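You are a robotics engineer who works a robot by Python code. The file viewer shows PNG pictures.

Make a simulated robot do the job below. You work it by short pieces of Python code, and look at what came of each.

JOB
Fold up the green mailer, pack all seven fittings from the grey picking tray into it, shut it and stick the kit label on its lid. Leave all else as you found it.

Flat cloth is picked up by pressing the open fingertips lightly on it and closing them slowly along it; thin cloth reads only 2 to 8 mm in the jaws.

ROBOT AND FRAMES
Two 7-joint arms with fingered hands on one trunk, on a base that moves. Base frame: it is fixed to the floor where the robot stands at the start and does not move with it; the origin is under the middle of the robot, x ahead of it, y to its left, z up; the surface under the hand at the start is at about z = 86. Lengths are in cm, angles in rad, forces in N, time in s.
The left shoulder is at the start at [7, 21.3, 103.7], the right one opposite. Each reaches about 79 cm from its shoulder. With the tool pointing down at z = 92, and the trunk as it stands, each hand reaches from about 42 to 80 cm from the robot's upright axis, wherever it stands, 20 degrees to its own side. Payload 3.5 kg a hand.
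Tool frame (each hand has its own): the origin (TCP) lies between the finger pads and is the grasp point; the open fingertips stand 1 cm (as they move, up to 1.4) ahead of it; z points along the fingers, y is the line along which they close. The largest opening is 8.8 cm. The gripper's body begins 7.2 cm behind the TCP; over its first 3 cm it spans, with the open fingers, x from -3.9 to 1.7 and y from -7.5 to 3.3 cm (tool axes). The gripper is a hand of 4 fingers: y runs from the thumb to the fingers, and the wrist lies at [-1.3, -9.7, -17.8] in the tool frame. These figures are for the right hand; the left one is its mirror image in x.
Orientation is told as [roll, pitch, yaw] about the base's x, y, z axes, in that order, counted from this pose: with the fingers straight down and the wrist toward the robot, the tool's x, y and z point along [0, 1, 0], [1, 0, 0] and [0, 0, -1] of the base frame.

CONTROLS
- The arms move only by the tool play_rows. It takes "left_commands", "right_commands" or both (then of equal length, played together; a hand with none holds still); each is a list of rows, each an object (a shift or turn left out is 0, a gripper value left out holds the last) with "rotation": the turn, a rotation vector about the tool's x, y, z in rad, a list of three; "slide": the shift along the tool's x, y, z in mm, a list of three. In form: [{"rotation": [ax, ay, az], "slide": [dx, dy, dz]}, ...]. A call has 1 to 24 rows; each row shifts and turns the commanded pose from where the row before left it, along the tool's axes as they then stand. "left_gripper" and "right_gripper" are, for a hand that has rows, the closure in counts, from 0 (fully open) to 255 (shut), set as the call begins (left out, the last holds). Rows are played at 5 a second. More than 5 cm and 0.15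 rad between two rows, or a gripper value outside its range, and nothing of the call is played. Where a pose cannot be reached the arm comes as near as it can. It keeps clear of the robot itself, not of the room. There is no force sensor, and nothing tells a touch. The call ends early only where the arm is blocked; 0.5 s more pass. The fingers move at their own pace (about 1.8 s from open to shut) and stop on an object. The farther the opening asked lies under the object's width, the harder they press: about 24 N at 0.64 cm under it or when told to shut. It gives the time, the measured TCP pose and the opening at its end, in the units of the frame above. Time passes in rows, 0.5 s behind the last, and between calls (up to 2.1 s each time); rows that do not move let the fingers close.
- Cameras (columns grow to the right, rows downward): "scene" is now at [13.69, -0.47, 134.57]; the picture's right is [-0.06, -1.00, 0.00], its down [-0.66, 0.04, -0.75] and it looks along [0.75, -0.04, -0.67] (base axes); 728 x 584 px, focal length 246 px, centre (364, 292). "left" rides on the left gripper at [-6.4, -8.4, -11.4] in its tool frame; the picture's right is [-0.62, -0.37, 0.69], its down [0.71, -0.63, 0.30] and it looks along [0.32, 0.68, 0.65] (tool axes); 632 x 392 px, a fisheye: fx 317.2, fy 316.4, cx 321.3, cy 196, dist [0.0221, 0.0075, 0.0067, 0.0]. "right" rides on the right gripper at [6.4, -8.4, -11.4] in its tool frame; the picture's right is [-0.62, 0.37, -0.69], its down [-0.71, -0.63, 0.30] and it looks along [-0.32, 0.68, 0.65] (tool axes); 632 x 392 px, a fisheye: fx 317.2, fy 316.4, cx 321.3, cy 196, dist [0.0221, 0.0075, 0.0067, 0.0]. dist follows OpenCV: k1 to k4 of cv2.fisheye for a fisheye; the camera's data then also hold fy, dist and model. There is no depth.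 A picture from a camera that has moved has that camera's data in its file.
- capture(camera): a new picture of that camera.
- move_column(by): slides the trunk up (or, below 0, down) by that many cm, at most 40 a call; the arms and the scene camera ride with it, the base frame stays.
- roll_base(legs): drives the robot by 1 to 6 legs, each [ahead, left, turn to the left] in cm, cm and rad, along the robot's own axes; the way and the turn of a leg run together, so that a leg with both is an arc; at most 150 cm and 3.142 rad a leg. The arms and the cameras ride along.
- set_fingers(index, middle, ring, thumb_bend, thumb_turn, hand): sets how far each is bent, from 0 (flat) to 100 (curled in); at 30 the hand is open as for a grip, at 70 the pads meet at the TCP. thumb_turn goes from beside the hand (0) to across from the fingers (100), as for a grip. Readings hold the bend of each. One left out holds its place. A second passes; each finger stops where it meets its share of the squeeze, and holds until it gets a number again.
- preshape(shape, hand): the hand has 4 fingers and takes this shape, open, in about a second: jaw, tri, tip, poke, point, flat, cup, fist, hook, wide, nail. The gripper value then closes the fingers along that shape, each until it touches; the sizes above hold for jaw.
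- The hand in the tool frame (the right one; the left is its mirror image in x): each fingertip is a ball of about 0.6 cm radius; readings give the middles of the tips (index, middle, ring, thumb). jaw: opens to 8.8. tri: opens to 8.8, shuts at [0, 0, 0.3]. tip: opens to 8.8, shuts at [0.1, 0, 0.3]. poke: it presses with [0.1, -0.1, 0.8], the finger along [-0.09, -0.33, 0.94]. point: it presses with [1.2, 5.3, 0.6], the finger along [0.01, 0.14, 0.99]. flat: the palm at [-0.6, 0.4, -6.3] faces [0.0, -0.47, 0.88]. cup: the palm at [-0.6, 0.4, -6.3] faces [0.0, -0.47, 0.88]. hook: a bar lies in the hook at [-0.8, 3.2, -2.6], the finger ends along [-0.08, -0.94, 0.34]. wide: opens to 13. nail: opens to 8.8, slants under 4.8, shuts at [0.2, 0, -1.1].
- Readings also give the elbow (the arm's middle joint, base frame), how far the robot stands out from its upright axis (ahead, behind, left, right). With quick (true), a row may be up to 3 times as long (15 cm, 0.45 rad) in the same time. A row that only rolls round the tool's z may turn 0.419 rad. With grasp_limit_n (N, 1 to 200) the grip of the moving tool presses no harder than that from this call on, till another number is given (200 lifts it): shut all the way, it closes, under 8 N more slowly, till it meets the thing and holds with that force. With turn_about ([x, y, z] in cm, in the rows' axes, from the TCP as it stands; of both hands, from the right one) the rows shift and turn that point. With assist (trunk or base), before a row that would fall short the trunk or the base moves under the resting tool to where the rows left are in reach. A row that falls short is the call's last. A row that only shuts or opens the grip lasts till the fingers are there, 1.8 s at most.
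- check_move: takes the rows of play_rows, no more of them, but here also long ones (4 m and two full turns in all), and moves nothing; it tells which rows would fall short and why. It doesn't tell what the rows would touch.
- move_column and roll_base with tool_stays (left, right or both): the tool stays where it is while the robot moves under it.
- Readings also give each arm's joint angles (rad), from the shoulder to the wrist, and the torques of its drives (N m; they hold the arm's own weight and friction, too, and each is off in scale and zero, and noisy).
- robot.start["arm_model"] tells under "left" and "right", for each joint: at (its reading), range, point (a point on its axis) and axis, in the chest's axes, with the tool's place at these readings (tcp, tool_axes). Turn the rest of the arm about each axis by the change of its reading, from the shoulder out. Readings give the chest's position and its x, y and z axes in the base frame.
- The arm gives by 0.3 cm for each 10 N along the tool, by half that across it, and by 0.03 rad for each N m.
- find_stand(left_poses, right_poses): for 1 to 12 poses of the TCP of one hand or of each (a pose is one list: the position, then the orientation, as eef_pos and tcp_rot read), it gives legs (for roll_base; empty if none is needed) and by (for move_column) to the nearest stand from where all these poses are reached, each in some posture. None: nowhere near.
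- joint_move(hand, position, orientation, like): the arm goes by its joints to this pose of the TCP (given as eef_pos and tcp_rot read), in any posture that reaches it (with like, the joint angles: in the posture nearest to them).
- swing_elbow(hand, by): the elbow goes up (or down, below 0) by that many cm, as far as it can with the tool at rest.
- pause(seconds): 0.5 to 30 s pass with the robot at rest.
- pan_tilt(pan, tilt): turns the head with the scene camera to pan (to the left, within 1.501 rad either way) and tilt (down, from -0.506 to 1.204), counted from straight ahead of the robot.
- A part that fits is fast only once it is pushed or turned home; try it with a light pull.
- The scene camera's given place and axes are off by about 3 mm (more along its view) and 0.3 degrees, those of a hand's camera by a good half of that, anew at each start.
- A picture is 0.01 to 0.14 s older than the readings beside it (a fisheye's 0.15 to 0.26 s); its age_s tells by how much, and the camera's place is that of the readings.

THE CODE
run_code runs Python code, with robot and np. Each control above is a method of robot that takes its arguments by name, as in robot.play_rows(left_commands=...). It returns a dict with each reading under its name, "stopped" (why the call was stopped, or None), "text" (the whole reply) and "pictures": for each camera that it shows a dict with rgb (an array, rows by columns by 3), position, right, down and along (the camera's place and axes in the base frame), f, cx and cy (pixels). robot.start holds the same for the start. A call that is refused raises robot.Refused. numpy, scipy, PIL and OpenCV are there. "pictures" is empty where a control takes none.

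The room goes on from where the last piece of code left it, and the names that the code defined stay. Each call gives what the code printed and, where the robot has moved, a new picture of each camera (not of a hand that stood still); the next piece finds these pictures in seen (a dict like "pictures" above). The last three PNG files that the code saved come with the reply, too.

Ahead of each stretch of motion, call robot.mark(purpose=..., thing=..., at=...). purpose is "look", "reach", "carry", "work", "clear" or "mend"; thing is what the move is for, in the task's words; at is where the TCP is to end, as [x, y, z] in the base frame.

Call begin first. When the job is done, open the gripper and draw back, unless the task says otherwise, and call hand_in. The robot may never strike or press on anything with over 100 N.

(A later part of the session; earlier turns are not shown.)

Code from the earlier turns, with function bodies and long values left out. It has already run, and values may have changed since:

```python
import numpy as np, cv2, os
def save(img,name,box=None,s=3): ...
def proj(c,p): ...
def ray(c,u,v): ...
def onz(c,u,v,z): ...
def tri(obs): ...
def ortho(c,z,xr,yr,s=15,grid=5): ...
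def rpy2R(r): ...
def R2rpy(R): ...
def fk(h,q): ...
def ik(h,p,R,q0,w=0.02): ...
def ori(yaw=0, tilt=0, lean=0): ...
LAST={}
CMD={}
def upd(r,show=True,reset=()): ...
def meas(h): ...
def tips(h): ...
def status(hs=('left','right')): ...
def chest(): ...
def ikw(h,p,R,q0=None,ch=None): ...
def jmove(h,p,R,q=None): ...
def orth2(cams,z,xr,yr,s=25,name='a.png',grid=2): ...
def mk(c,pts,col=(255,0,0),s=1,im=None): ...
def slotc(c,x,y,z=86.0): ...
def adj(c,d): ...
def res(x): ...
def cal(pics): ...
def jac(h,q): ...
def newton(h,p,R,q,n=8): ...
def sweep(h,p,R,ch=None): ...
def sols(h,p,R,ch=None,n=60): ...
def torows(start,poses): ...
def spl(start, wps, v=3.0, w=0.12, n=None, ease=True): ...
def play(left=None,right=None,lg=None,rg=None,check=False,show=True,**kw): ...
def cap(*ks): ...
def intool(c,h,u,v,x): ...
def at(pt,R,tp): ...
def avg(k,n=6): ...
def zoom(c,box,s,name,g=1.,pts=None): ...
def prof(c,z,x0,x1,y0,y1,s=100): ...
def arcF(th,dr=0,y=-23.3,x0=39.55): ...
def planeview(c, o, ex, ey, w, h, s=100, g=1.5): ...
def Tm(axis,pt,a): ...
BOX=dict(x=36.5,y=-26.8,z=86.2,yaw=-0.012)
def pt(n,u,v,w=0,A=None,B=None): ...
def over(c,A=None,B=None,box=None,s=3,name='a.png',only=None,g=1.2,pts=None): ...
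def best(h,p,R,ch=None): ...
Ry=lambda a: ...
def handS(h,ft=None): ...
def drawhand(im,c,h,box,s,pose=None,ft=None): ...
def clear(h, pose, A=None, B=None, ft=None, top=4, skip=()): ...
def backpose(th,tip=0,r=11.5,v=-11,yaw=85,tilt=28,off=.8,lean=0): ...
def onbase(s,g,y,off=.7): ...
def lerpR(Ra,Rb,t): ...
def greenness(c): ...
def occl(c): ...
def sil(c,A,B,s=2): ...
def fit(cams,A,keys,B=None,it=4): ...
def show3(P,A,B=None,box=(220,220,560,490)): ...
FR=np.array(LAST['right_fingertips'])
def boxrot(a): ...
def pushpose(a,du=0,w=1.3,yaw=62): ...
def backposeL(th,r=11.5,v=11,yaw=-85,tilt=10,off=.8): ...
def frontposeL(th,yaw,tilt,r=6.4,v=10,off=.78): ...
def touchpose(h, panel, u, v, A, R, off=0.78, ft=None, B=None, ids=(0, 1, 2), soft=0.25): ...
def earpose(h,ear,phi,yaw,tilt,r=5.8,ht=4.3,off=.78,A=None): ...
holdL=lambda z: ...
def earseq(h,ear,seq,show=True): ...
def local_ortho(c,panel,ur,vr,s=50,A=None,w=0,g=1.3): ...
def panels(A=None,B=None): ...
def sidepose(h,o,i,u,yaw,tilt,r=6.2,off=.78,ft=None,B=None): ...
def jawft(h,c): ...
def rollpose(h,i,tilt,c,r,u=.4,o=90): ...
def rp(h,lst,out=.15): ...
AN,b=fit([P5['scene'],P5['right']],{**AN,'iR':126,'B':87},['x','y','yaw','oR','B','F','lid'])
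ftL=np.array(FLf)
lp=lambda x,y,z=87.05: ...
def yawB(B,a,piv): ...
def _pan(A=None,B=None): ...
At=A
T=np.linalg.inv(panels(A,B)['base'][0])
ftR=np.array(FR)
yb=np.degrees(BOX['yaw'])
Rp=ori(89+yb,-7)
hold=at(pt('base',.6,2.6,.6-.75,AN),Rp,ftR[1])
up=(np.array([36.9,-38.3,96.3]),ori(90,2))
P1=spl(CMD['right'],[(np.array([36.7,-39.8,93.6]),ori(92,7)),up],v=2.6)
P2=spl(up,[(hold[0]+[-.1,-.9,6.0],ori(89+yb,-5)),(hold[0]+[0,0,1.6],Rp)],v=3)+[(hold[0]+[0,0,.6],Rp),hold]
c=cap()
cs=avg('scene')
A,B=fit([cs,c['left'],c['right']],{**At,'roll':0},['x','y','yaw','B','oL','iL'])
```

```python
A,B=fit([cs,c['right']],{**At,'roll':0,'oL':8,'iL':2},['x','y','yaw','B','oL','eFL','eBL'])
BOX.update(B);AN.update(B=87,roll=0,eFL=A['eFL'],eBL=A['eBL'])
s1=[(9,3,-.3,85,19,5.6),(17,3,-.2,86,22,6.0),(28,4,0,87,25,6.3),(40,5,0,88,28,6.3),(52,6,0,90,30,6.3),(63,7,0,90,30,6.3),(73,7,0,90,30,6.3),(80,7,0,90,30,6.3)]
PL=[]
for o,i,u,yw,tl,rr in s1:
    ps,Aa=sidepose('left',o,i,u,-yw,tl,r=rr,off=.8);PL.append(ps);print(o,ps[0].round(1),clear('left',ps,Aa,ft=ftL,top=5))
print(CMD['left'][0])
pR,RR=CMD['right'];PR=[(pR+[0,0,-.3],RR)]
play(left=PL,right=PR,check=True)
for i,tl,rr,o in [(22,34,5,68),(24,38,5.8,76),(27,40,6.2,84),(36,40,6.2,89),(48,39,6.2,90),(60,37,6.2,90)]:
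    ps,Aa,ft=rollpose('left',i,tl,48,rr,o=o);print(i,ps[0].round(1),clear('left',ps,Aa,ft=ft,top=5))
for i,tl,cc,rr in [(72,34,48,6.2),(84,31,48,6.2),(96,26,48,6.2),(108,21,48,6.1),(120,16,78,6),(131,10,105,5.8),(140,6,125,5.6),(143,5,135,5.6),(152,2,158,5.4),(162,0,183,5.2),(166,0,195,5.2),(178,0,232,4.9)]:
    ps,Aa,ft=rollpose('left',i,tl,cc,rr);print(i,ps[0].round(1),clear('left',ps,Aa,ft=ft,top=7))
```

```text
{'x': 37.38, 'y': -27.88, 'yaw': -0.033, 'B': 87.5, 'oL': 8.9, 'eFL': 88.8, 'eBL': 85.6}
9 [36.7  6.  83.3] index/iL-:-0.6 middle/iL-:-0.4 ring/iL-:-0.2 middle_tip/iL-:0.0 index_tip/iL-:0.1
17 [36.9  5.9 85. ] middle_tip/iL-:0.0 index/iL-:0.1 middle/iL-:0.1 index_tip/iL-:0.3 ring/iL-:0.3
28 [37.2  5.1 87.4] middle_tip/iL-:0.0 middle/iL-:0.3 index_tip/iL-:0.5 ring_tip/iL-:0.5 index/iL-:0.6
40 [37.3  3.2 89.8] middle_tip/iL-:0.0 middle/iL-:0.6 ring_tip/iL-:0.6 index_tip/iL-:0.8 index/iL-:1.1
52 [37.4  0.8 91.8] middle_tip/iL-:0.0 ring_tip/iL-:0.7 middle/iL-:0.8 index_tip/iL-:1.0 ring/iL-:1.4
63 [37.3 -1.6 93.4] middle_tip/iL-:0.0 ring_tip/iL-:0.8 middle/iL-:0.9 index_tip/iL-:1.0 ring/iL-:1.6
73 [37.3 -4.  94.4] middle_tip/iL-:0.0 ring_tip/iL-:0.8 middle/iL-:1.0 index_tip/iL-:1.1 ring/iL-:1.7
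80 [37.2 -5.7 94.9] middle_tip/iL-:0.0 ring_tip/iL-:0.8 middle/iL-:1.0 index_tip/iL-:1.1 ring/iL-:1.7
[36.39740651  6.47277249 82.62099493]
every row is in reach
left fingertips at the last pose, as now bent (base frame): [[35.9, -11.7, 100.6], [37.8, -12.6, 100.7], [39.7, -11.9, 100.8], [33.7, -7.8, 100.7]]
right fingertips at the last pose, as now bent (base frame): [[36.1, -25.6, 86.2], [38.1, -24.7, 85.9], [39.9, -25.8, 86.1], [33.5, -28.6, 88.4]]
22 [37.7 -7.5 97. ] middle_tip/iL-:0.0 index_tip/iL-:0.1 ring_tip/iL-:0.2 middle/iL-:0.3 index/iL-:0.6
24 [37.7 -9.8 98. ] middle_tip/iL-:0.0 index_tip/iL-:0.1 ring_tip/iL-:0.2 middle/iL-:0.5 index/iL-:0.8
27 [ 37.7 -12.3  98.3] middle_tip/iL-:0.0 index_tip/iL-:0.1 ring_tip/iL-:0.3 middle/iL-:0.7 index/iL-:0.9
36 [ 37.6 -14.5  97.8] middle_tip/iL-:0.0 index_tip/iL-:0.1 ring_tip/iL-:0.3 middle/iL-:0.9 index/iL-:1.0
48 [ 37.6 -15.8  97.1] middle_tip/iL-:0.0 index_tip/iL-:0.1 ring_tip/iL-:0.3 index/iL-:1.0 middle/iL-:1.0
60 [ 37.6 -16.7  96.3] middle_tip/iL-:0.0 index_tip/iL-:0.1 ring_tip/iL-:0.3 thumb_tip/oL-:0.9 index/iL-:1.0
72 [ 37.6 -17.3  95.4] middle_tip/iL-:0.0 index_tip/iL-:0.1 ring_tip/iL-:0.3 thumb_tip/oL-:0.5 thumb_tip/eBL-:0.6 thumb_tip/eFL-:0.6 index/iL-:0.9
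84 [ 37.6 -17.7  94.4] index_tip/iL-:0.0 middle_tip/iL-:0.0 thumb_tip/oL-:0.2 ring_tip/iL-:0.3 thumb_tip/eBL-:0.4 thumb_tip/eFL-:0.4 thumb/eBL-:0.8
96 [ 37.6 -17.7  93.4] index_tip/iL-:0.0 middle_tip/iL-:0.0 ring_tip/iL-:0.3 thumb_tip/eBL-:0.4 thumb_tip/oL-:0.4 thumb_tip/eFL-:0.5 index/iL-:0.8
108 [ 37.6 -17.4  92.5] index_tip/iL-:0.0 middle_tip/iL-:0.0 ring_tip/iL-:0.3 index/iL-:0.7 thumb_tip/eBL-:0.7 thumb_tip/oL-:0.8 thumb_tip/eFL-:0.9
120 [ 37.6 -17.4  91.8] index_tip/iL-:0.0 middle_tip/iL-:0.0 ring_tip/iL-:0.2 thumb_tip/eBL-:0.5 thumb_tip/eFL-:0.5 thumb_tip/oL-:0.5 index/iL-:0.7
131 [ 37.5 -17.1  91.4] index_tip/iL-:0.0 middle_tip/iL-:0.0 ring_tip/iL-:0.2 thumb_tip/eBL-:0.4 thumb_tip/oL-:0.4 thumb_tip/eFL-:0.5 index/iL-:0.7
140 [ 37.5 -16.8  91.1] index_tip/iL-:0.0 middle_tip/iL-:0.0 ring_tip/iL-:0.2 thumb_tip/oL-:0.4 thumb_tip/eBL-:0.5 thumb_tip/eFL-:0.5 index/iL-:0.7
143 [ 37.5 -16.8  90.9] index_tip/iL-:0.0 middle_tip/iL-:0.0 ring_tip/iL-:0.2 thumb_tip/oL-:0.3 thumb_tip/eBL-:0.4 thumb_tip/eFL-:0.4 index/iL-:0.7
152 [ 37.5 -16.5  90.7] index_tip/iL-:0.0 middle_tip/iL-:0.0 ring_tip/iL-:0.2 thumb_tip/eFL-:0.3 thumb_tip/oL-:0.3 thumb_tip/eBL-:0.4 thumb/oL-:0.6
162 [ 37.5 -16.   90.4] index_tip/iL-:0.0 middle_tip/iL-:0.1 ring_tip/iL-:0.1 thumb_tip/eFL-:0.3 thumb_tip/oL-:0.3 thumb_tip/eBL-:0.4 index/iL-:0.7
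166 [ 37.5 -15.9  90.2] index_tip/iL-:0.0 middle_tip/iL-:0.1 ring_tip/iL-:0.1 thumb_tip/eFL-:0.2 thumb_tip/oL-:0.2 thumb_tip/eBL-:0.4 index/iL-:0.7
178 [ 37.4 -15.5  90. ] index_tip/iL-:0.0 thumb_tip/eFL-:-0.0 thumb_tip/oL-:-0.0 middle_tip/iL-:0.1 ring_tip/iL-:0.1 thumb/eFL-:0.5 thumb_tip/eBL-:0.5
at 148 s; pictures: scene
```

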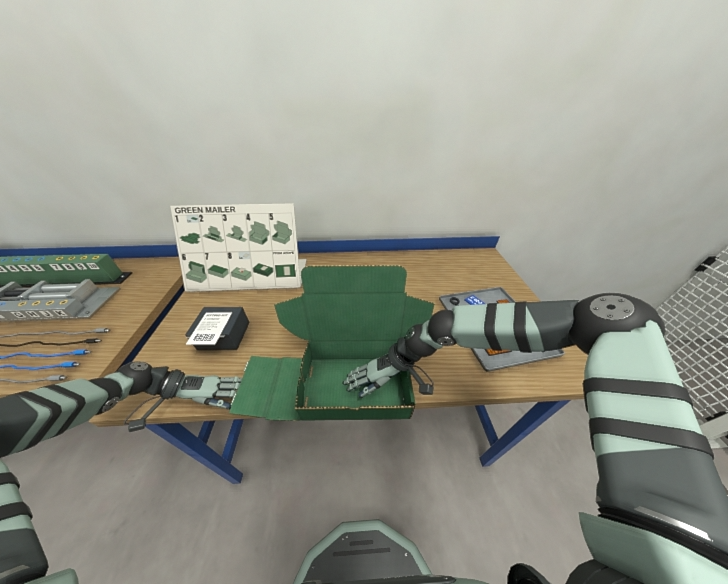

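```python
robot.mark(purpose='work',thing='mailer left side wall',at=[float(x) for x in PL[-1][0]])
play(left=PL,right=PR)
c=cap();cs=avg('scene')
A,B=fit([cs,c['left'],c['right']],{**AN,'oL':80,'iL':7},['x','y','yaw','oL','iL'])
show3(c,A,B)
```

```text
["left joints allow a turn about the tool's z of: [2.094, -5.411]", "right joints allow a turn about the tool's z of: [2.618, -1.745]"]
left [36.97 -5.76 94.99] [-0.003, -0.521, -1.602] err [-0.24 -0.01  0.14] [0.003 0.003 0.   ] w 0.01 flat [0.0, 0.0, 0.0, 70.0, 0.0]
   tips [[35.82, -11.73, 100.71], [37.57, -12.64, 100.65], [39.59, -11.99, 100.85], [33.48, -7.8, 100.91]] q [2.08, 0.979, 0.403, 1.614, -0.358, -1.045, -1.78] el [15.46, 17.72, 121.89]
right [ 36.76 -33.72  85.63] [-0.006, 0.082, 1.511] err [0.08 0.3  0.44] [ 0.04  -0.008  0.001] w 8.04 flat [1.0, 0.0, 0.0, 70.0, 0.0]
   tips [[36.28, -25.39, 87.07], [38.2, -24.71, 86.74], [39.94, -25.5, 86.94], [33.71, -28.56, 89.1]] q [1.85, 0.538, 0.918, 1.819, 0.468, -0.237, -1.754] el [24.99, -61.88, 121.36]
{'x': 37.31, 'y': -27.73, 'yaw': -0.039, 'oL': 73.8, 'iL': 24.4}
at 150 s; pictures: scene, left, a.png, b.png
```

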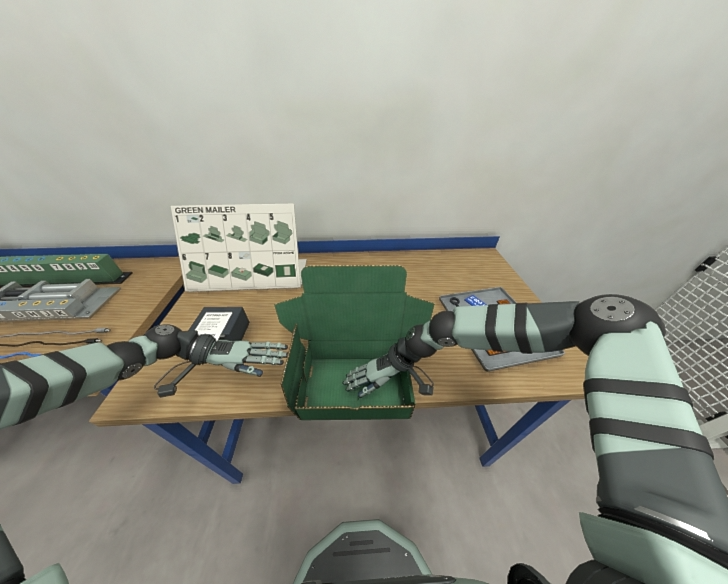

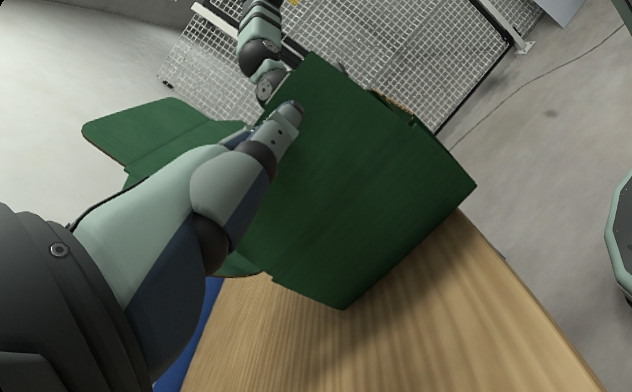

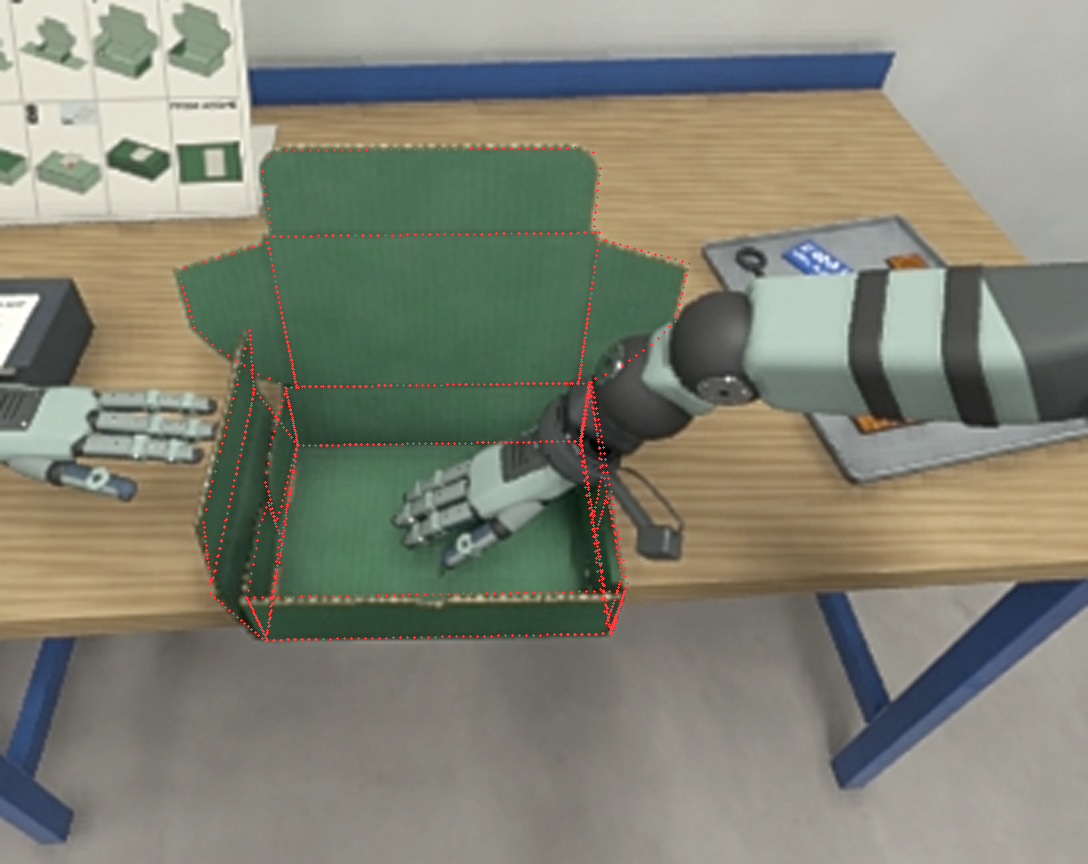

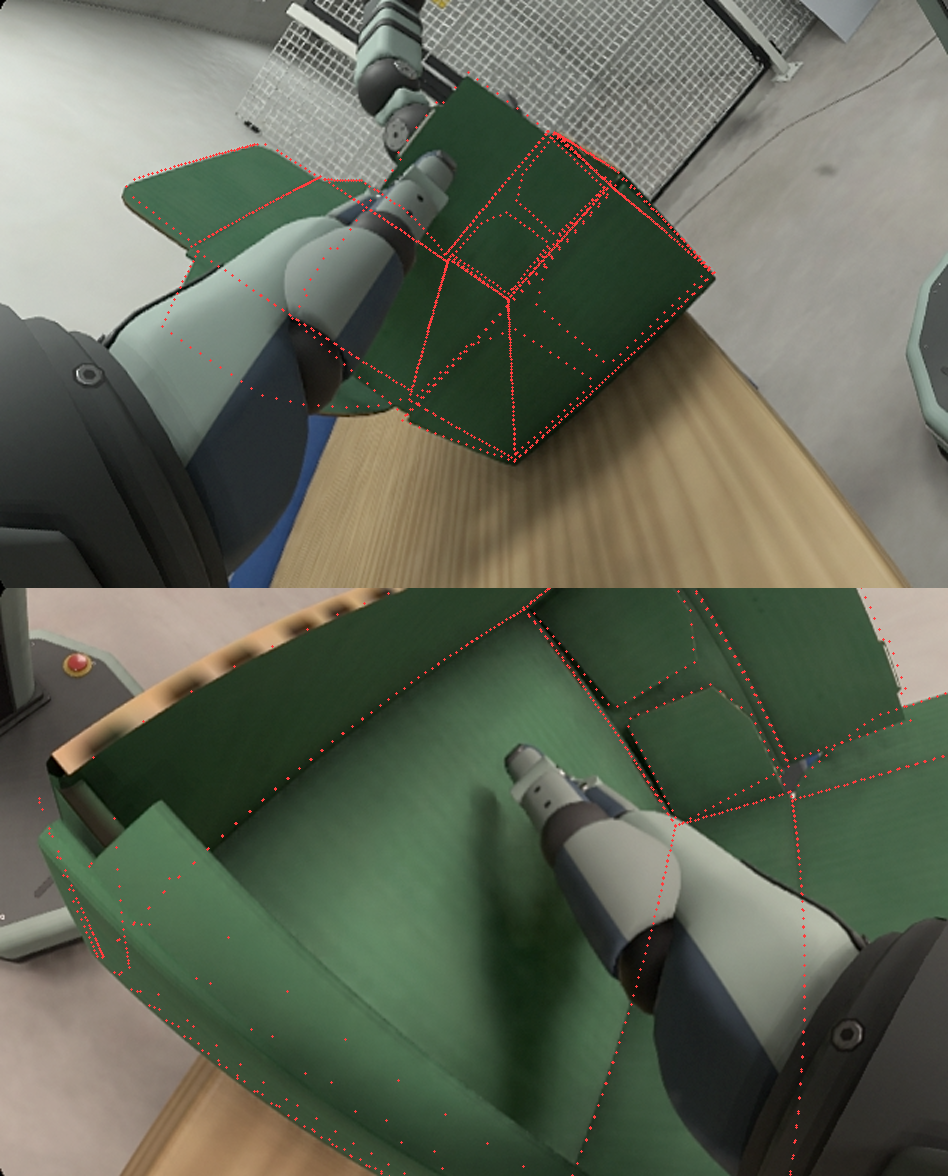

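```python
BOX.update(B)
P=[rollpose('left',i,tl,48,rr,o=o)[0] for i,tl,rr,o in [(22,34,5,68),(24,38,5.8,76),(27,40,6.2,84),(36,40,6.2,89),(48,39,6.2,90),(60,37,6.2,90)]]
P+=rp('left',[(72,34,48,6.2),(84,31,48,6.2),(96,26,48,6.2),(108,21,48,6.1)])
robot.mark(purpose='work',thing='mailer left side wall',at=[float(x) for x in P[-1][0]])
upd(robot.preshape(shape='jaw',hand='left'),False)
play(left=P,lg=48,grasp_limit_n=200)
c=cap();cs=avg('scene')
A,B=fit([cs,c['left'],c['right']],{**AN,'oL':90,'iL':108},['x','y','yaw','oL','iL'])
show3(c,A,B)
```

```text
["left joints allow a turn about the tool's z of: [2.094, -5.411]"]
left [ 37.55 -17.2   92.43] [0.005, -0.366, -1.614] err [-0.   -0.07 -0.05] [ 0.    -0.005 -0.003] w 7.02 jaw [37.0, 37.0, 37.0, 39.0, 99.0]
   tips [[36.78, -21.32, 93.7], [38.24, -21.39, 93.71], [39.65, -21.24, 93.92], [37.76, -13.32, 90.73]] q [2.04, 0.714, 0.513, 1.777, -0.23, -0.658, -1.756] el [20.84, 12.32, 124.28]
{'x': 37.28, 'y': -27.68, 'yaw': -0.035, 'oL': 85.8, 'iL': 135.0}
at 154 s; pictures: scene, left, a.png, b.png
```

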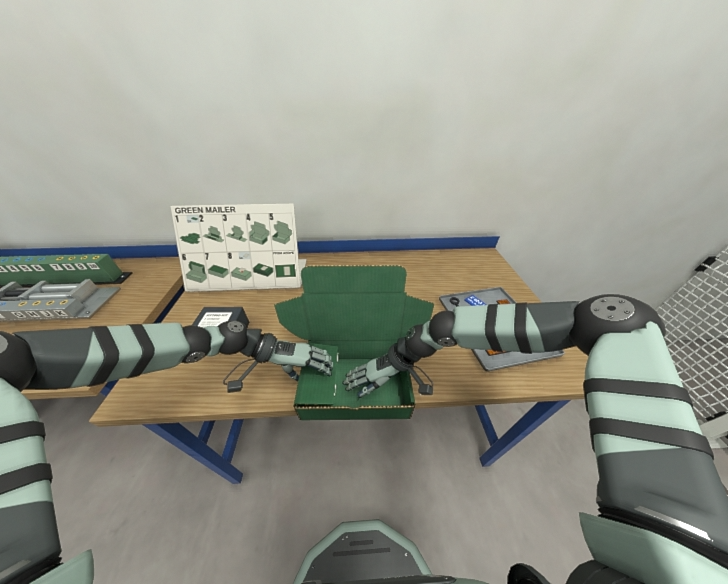

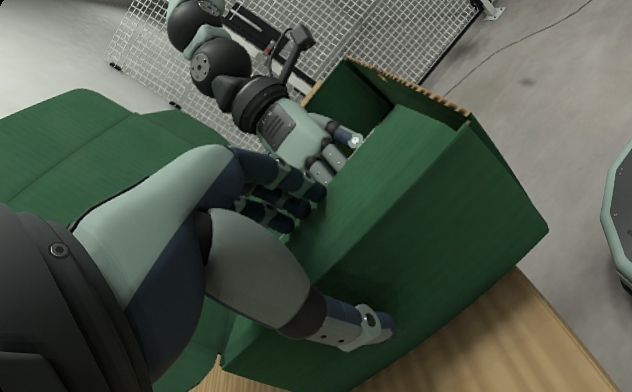

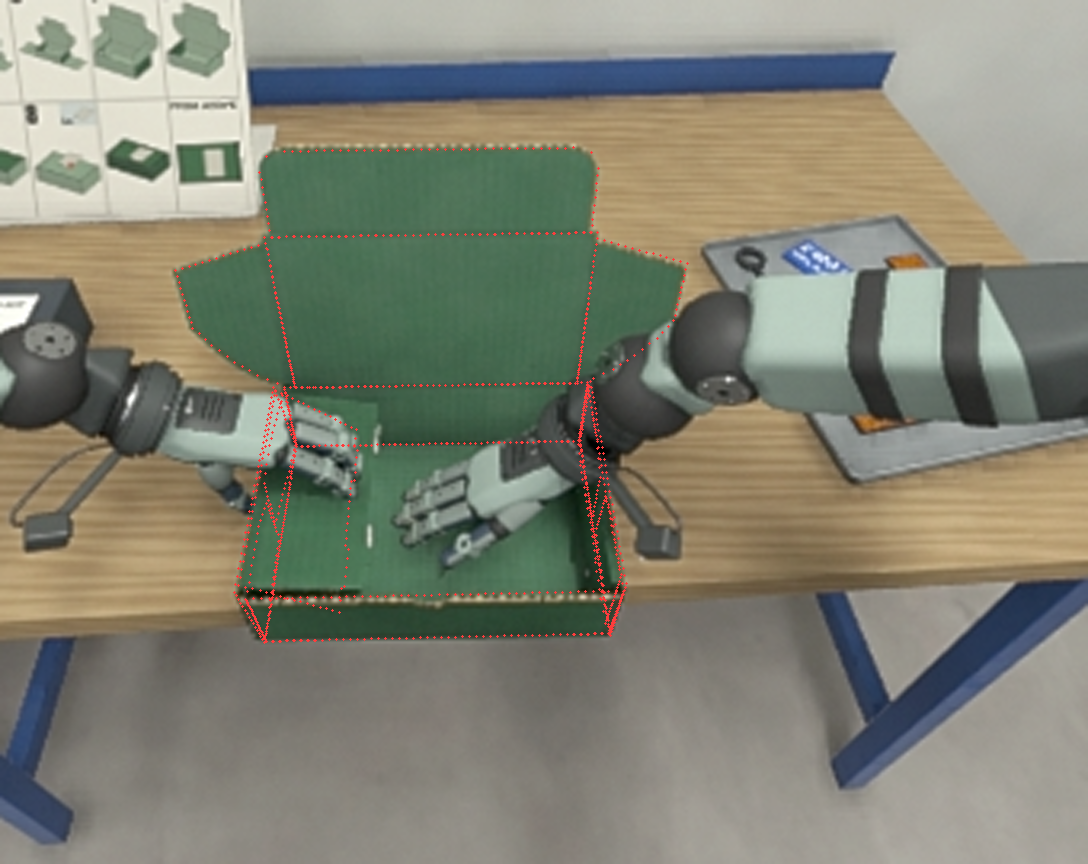

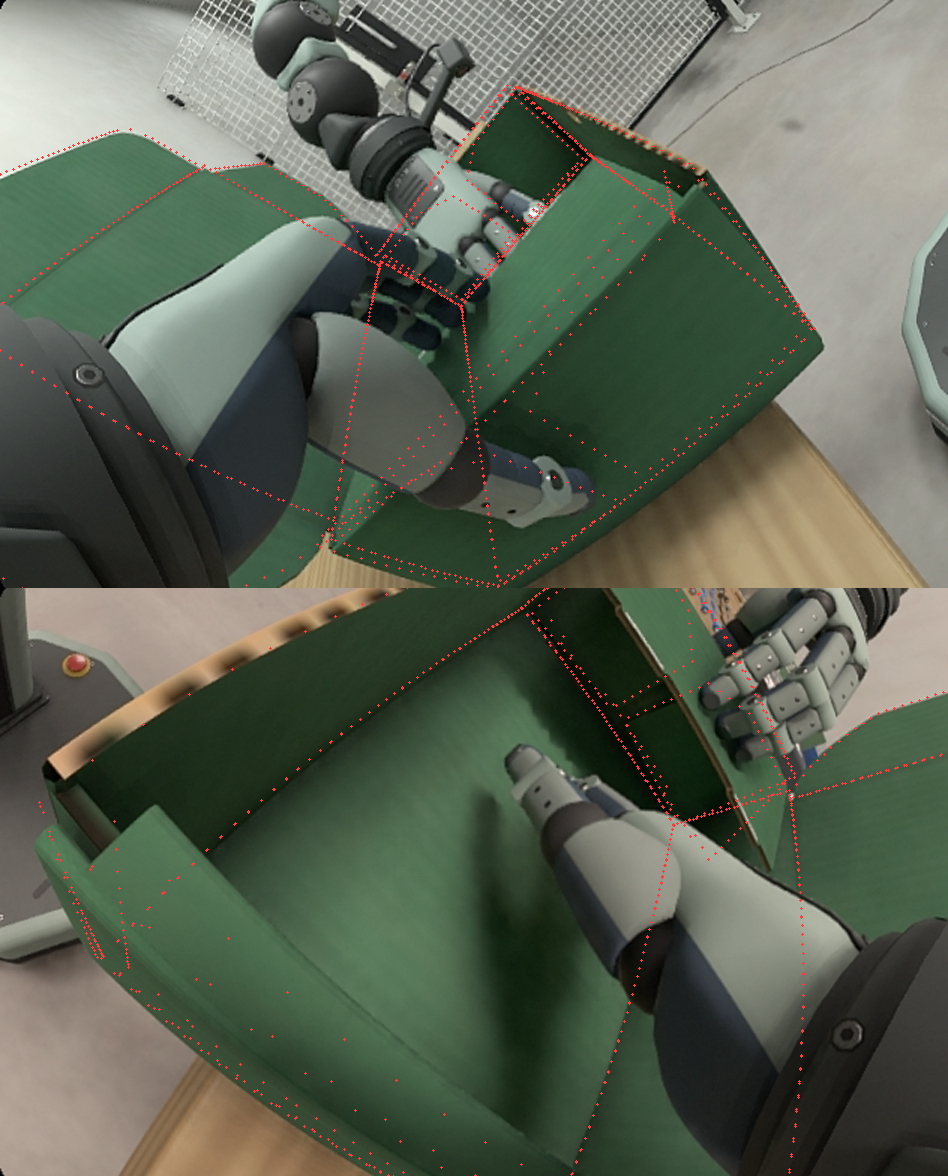

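```python
BOX.update(B)
for i,tl,cc,rr in [(120,16,78,6.1),(131,10,105,6.1),(140,6,125,6.1),(146,4,140,6.1),(154,2,158,6.1),(162,0,183,6.1),(166,0,195,6.1),(178,0,232,6.0)]:
    ps,Aa,ft=rollpose('left',i,tl,cc,rr);print(i,ps[0].round(1),clear('left',ps,Aa,ft=ft,top=9,skip=('eFL','eBL')))
```

```text
120 [ 37.5 -17.3  91.8] index_tip/iL-:0.0 middle_tip/iL-:0.0 ring_tip/iL-:0.2 thumb_tip/oL-:0.4 index/iL-:0.7 thumb/oL-:0.9 ring/iL-:1.0 middle/iL-:1.1 thumb/iL+:1.5
131 [ 37.5 -17.2  91.2] index_tip/iL-:0.0 middle_tip/iL-:0.0 ring_tip/iL-:0.2 thumb_tip/oL-:0.2 thumb/oL-:0.6 index/iL-:0.7 ring/iL-:1.0 thumb/iL+:1.0 middle/iL-:1.1
140 [ 37.5 -16.9  90.7] index_tip/iL-:0.0 middle_tip/iL-:0.0 thumb_tip/oL-:0.1 ring_tip/iL-:0.2 thumb/oL-:0.4 index/iL-:0.7 thumb/iL+:0.8 ring/iL-:1.0 middle/iL-:1.1
146 [ 37.5 -16.8  90.4] index_tip/iL-:0.0 middle_tip/iL-:0.0 thumb_tip/oL-:0.1 ring_tip/iL-:0.2 thumb/oL-:0.3 index/iL-:0.7 thumb/iL+:0.7 ring/iL-:1.0 middle/iL-:1.1
154 [ 37.4 -16.4  89.9] index_tip/iL-:0.0 middle_tip/iL-:0.0 thumb_tip/oL-:0.1 ring_tip/iL-:0.2 thumb/oL-:0.2 thumb/iL+:0.6 index/iL-:0.7 ring/iL-:0.9 middle/iL-:1.0
162 [ 37.4 -16.1  89.5] index_tip/iL-:0.0 thumb_tip/oL-:-0.0 middle_tip/iL-:0.1 ring_tip/iL-:0.1 thumb/oL-:0.1 thumb/iL+:0.5 index/iL-:0.7 ring/iL-:0.9 middle/iL-:1.0
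166 [ 37.4 -15.9  89.3] index_tip/iL-:0.0 thumb_tip/oL-:-0.0 middle_tip/iL-:0.1 ring_tip/iL-:0.1 thumb/oL-:0.2 thumb/iL+:0.6 index/iL-:0.7 palm/iL-:0.8 ring/iL-:0.9
178 [ 37.3 -15.3  88.9] thumb_tip/oL-:-0.1 index_tip/iL-:0.0 middle_tip/iL-:0.1 ring_tip/iL-:0.1 palm/iL-:0.3 palm/oL+:0.5 thumb/oL-:0.5 index/iL-:0.6 thumb_tip/iL+:0.6
at 154 s; pictures: none, as the robot has not moved
```

```python
Pa=rp('left',[(120,16,78,6.05),(131,10,105,5.95),(140,6,125,5.85)])
Pb=rp('left',[(144,5,135,5.85),(152,2,158,5.9),(160,0,178,6.0),(166,0,195,6.05),(170,0,208,6.05),(170,0,208,6.05),(170,0,208,6.05)])
robot.mark(purpose='work',thing='mailer left side wall',at=[float(x) for x in Pb[-1][0]])
play(left=Pa,lg=125,show=False)
play(left=Pb,lg=255);status(('right',))
print(LAST['left_fingertips'])
c=cap();cs=avg('scene')
A,B=fit([cs,c['left'],c['right']],{**AN,'oL':90,'iL':168},['x','y','yaw'])
show3(c,A,B);zoom(avg('right'),(300,0,520,200),4.5,'c.png',1.7)
```

```text
["left joints allow a turn about the tool's z of: [1.92, -5.411]"]
["left joints allow a turn about the tool's z of: [1.92, -5.411]"]
left [ 37.18 -15.58  89.08] [-0.002, -0.004, -1.602] err [-0.2   0.01 -0.07] [-0.004  0.002  0.004] w 3.48 jaw [53.0, 53.0, 46.0, 58.0, 100.0]
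   tips [[36.75, -17.96, 88.81], [37.99, -18.13, 88.83], [39.35, -18.91, 89.04], [37.23, -13.78, 88.98]] q [2.152, 0.499, 0.422, 1.827, -0.023, -0.503, -1.724] el [22.56, 6.91, 128.18]
right [ 36.76 -33.61  85.83] [-0.008, 0.081, 1.511] err [0.08 0.41 0.64] [ 0.041 -0.01   0.001] w 8.04 flat [1.0, 0.0, 0.0, 70.0, 0.0]
   tips [[36.28, -25.28, 87.28], [38.26, -24.66, 86.69], [39.93, -25.39, 87.16], [33.7, -28.45, 89.3]] q [1.85, 0.538, 0.92, 1.819, 0.466, -0.237, -1.752] el [24.87, -61.99, 121.59]
[[-0.36, 2.39, 0.28], [0.89, 2.52, 0.26], [2.27, 3.26, 0.05], [-0.01, -1.8, 0.09]]
{'x': 37.27, 'y': -27.73, 'yaw': -0.037}
at 157 s; pictures: scene, left, a.png, b.png, c.png
```

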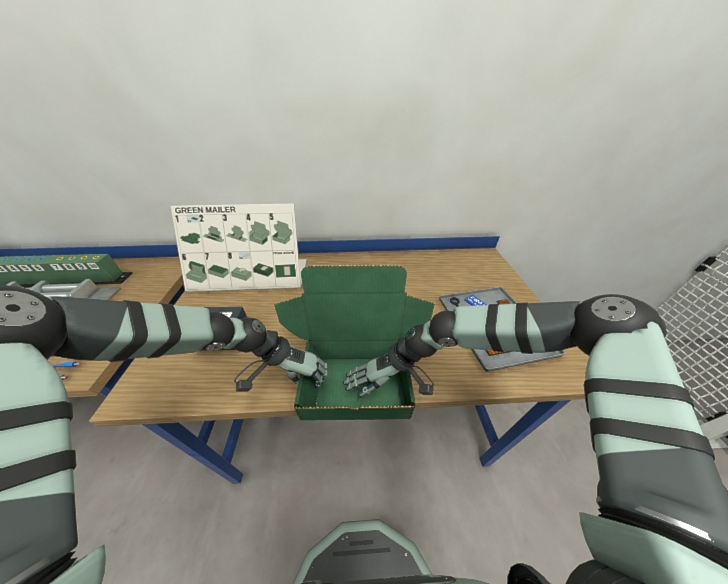

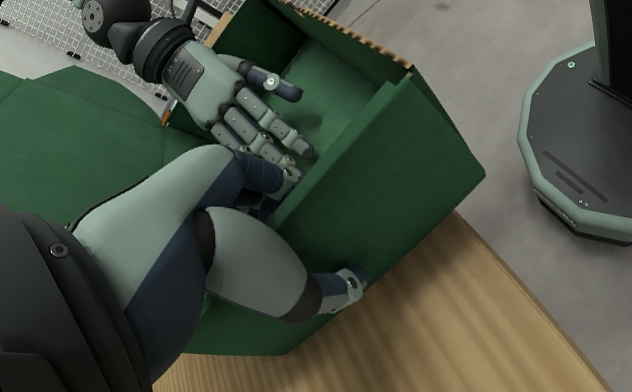

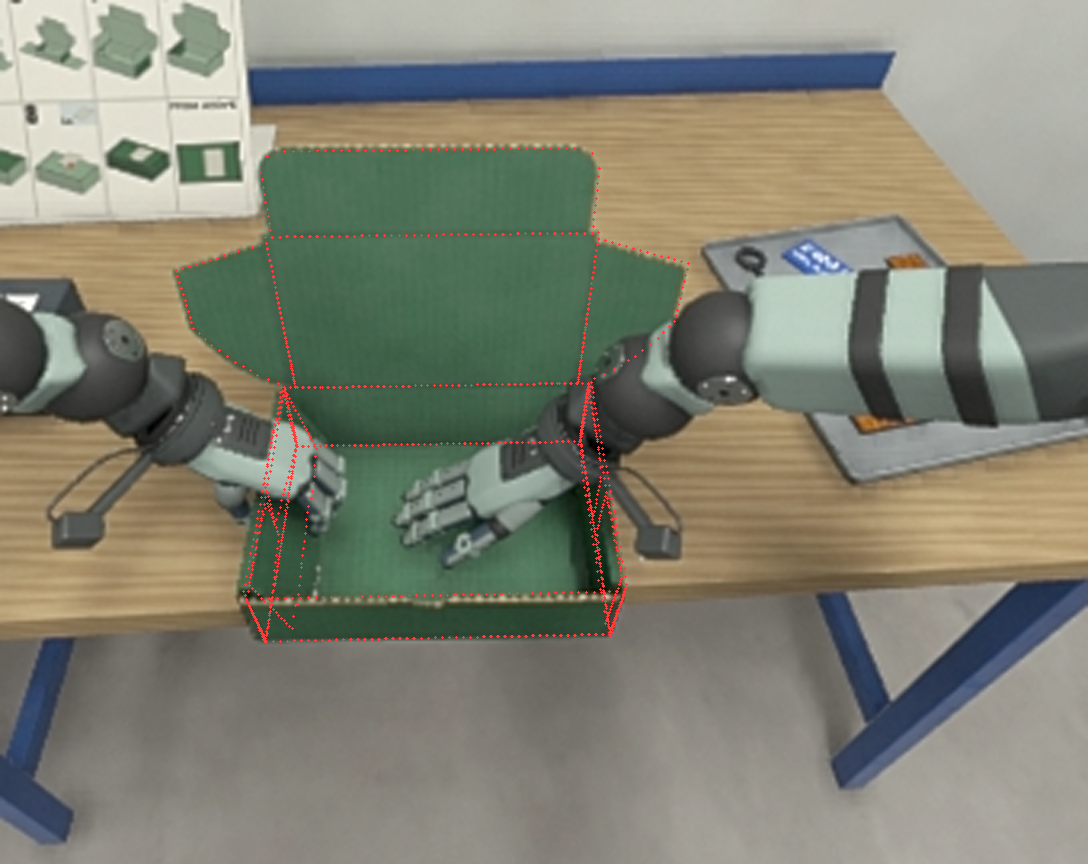

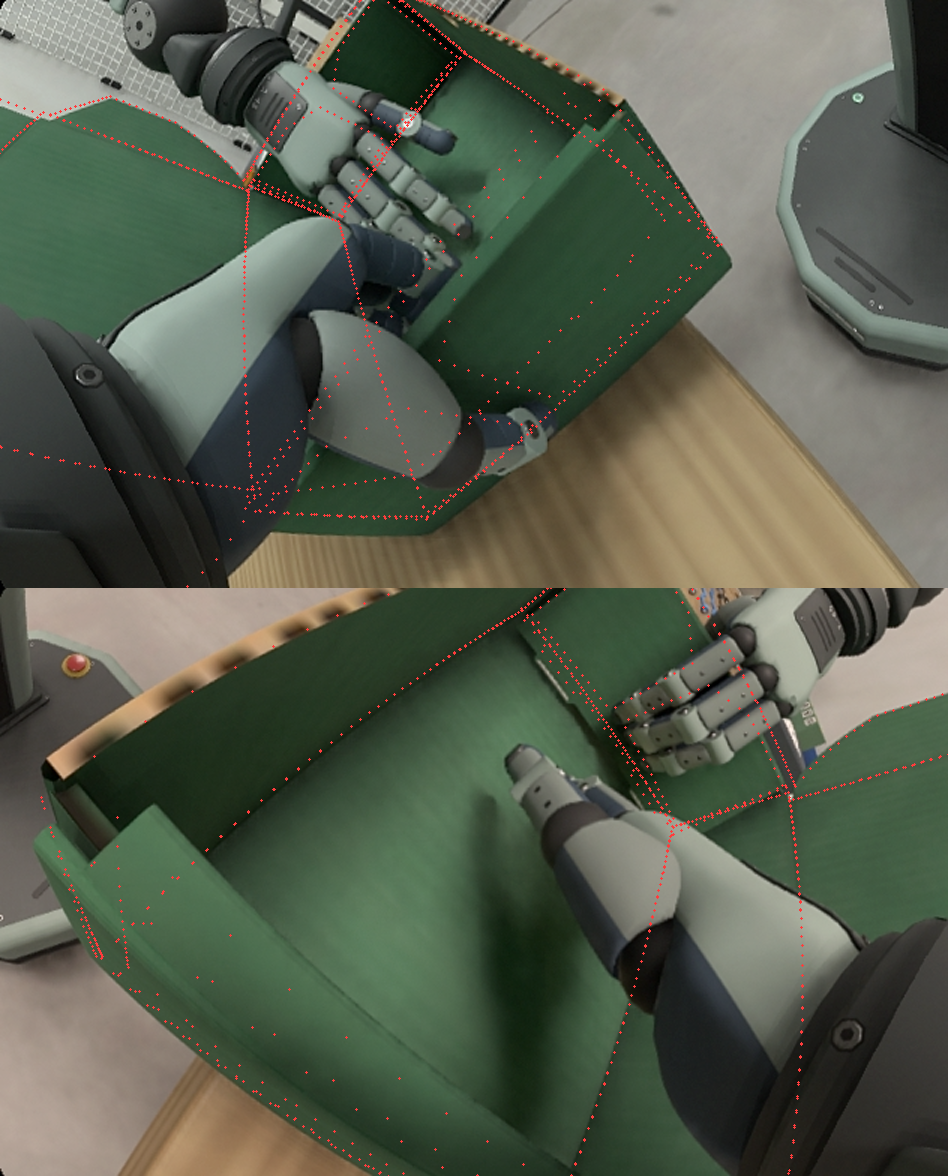

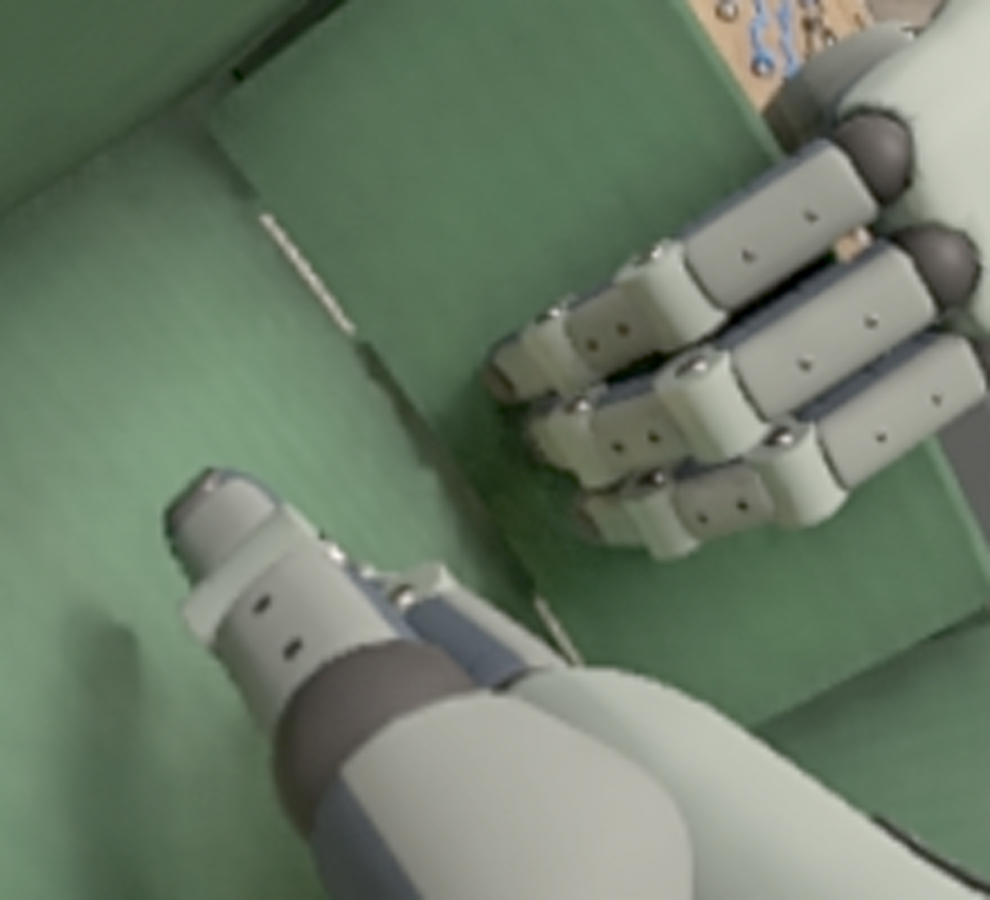

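```python
BOX.update(B);yb=np.degrees(BOX['yaw']);A={**AN,'oL':90,'iL':166}
def hh(pl,fl,pr,fr):
    nL,CL,rL=handS('left',fl);nR,CR,rR=handS('right',fr)
    d=np.linalg.norm((pl[0]+CL@pl[1].T)[:,None]-(pr[0]+CR@pr[1].T)[None],axis=2)-rL[:,None]-rR[None]
    i,j=np.unravel_index(d.argmin(),d.shape);return round(float(d.min()),1),nL[i],nR[j]
Rq=ori(90+yb,0)
q=lambda y,x=37.25,z=87.0: at([x+(y+15.5)*.037,y,z],Rq,ftR[1])
pl=(CMD['left'][0]+[0,.15,.3],ori(-90+yb,6))
for y in (-18.3,-16.2): print(hh((pl[0]+[0,y+18.3,0],pl[1]),None,q(y),ftR),clear('right',q(y),A,ft=ftR,top=8,skip=('iL','base')))
print(clear('left',pl,A,top=8,skip=('eFL','eBL')))
```

```text
(0.9, 'ring_tip', 'ring') middle_tip/table:0.4 cam/F+:1.5 middle_tip/oL+:2.6 middle_tip/eFL+:2.7 cam/iR-:2.8 thumb_tip/F+:3.0 cam/oR+:3.2 thumb/F+:3.2
(0.9, 'ring_tip', 'ring') middle_tip/table:0.4 middle_tip/oL+:0.5 middle_tip/eFL+:0.6 ring_tip/oL+:1.2 middle/oL+:1.3 middle/eFL+:1.4 middle_tip/eBL+:1.4 cam/F+:1.5
index_tip/iL-:0.4 middle_tip/iL-:0.5 palm/iL-:0.6 thumb_tip/oL-:0.6 palm/oL+:0.8 index/iL-:0.9 ring/iL-:1.3 ring_tip/iL-:1.3
at 157 s; pictures: none, as the robot has not moved
```

```python
print(hh(CMD['left'],None,q(-18.3),ftR))
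PR=spl(CMD['right'],[at([38.0,-24.2,87.25],ori(89+yb,-5),ftR[1]),q(-18.9)],v=1.7)+[q(-18.2),q(-17.6),q(-17.0),q(-16.4),q(-15.9),q(-15.5),q(-15.3),q(-15.3)]
pl0=CMD['left']
robot.mark(purpose='work',thing='mailer left side wall',at=[float(x) for x in PR[-1][0]])
play(right=PR,left=[(pl0[0]+[0,.1,.1],pl0[1]),(pl0[0]+[0,.2,.2],pl0[1])],lg=255)
print(LAST['left_fingertips'],LAST['right_fingertips'])
c=cap();cs=avg('scene')
A,B=fit([cs,c['left'],c['right']],{**AN,'oL':90,'iL':180},['x','y','yaw'])
zoom(cs,(280,320,450,440),6,'a.png',1.6);zoom(avg('right'),(230,0,520,200),3.5,'b.png',1.7);zoom(avg('left'),(200,0,400,130),5,'c.png',2.)
```

```text
(0.3, 'ring_tip', 'ring')
["left joints allow a turn about the tool's z of: [1.92, -2.269]", "right joints allow a turn about the tool's z of: [2.094, -1.571]"]
left [ 37.36 -14.95  89.11] [-0.003, 0.002, -1.596] err [-0.02  0.44 -0.24] [0.002 0.003 0.01 ] w 1.32 jaw [70.0, 69.0, 67.0, 65.0, 100.0]
   tips [[36.9, -15.82, 88.89], [38.3, -15.91, 89.03], [39.48, -16.13, 89.21], [37.34, -14.29, 89.06]] q [2.175, 0.51, 0.412, 1.831, -0.014, -0.515, -1.726] el [22.11, 7.08, 128.15]
right [ 36.08 -24.74  85.33] [-0.002, -0.017, 1.528] err [-0.   -0.58 -0.01] [ 0.017 -0.003 -0.006] w 8.04 flat [1.0, 3.0, 0.0, 70.0, 0.0]
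   tips [[35.46, -16.6, 87.59], [37.38, -16.21, 86.77], [39.12, -16.64, 87.46], [32.94, -20.0, 89.29]] q [1.758, 0.365, 1.011, 1.745, 0.393, -0.176, -1.656] el [27.22, -56.76, 119.13]
[[-0.44, 0.88, 0.22], [0.96, 0.94, 0.08], [2.15, 1.13, -0.11], [-0.04, -0.66, 0.05]] [[0.96, 8.14, -2.12], [-0.94, 8.6, -1.29], [-2.69, 8.26, -1.98], [3.33, 4.67, -3.89]]
{'x': 37.5, 'y': -27.3, 'yaw': -0.046}
at 161 s; pictures: scene, right, left, a.png, b.png, c.png
```

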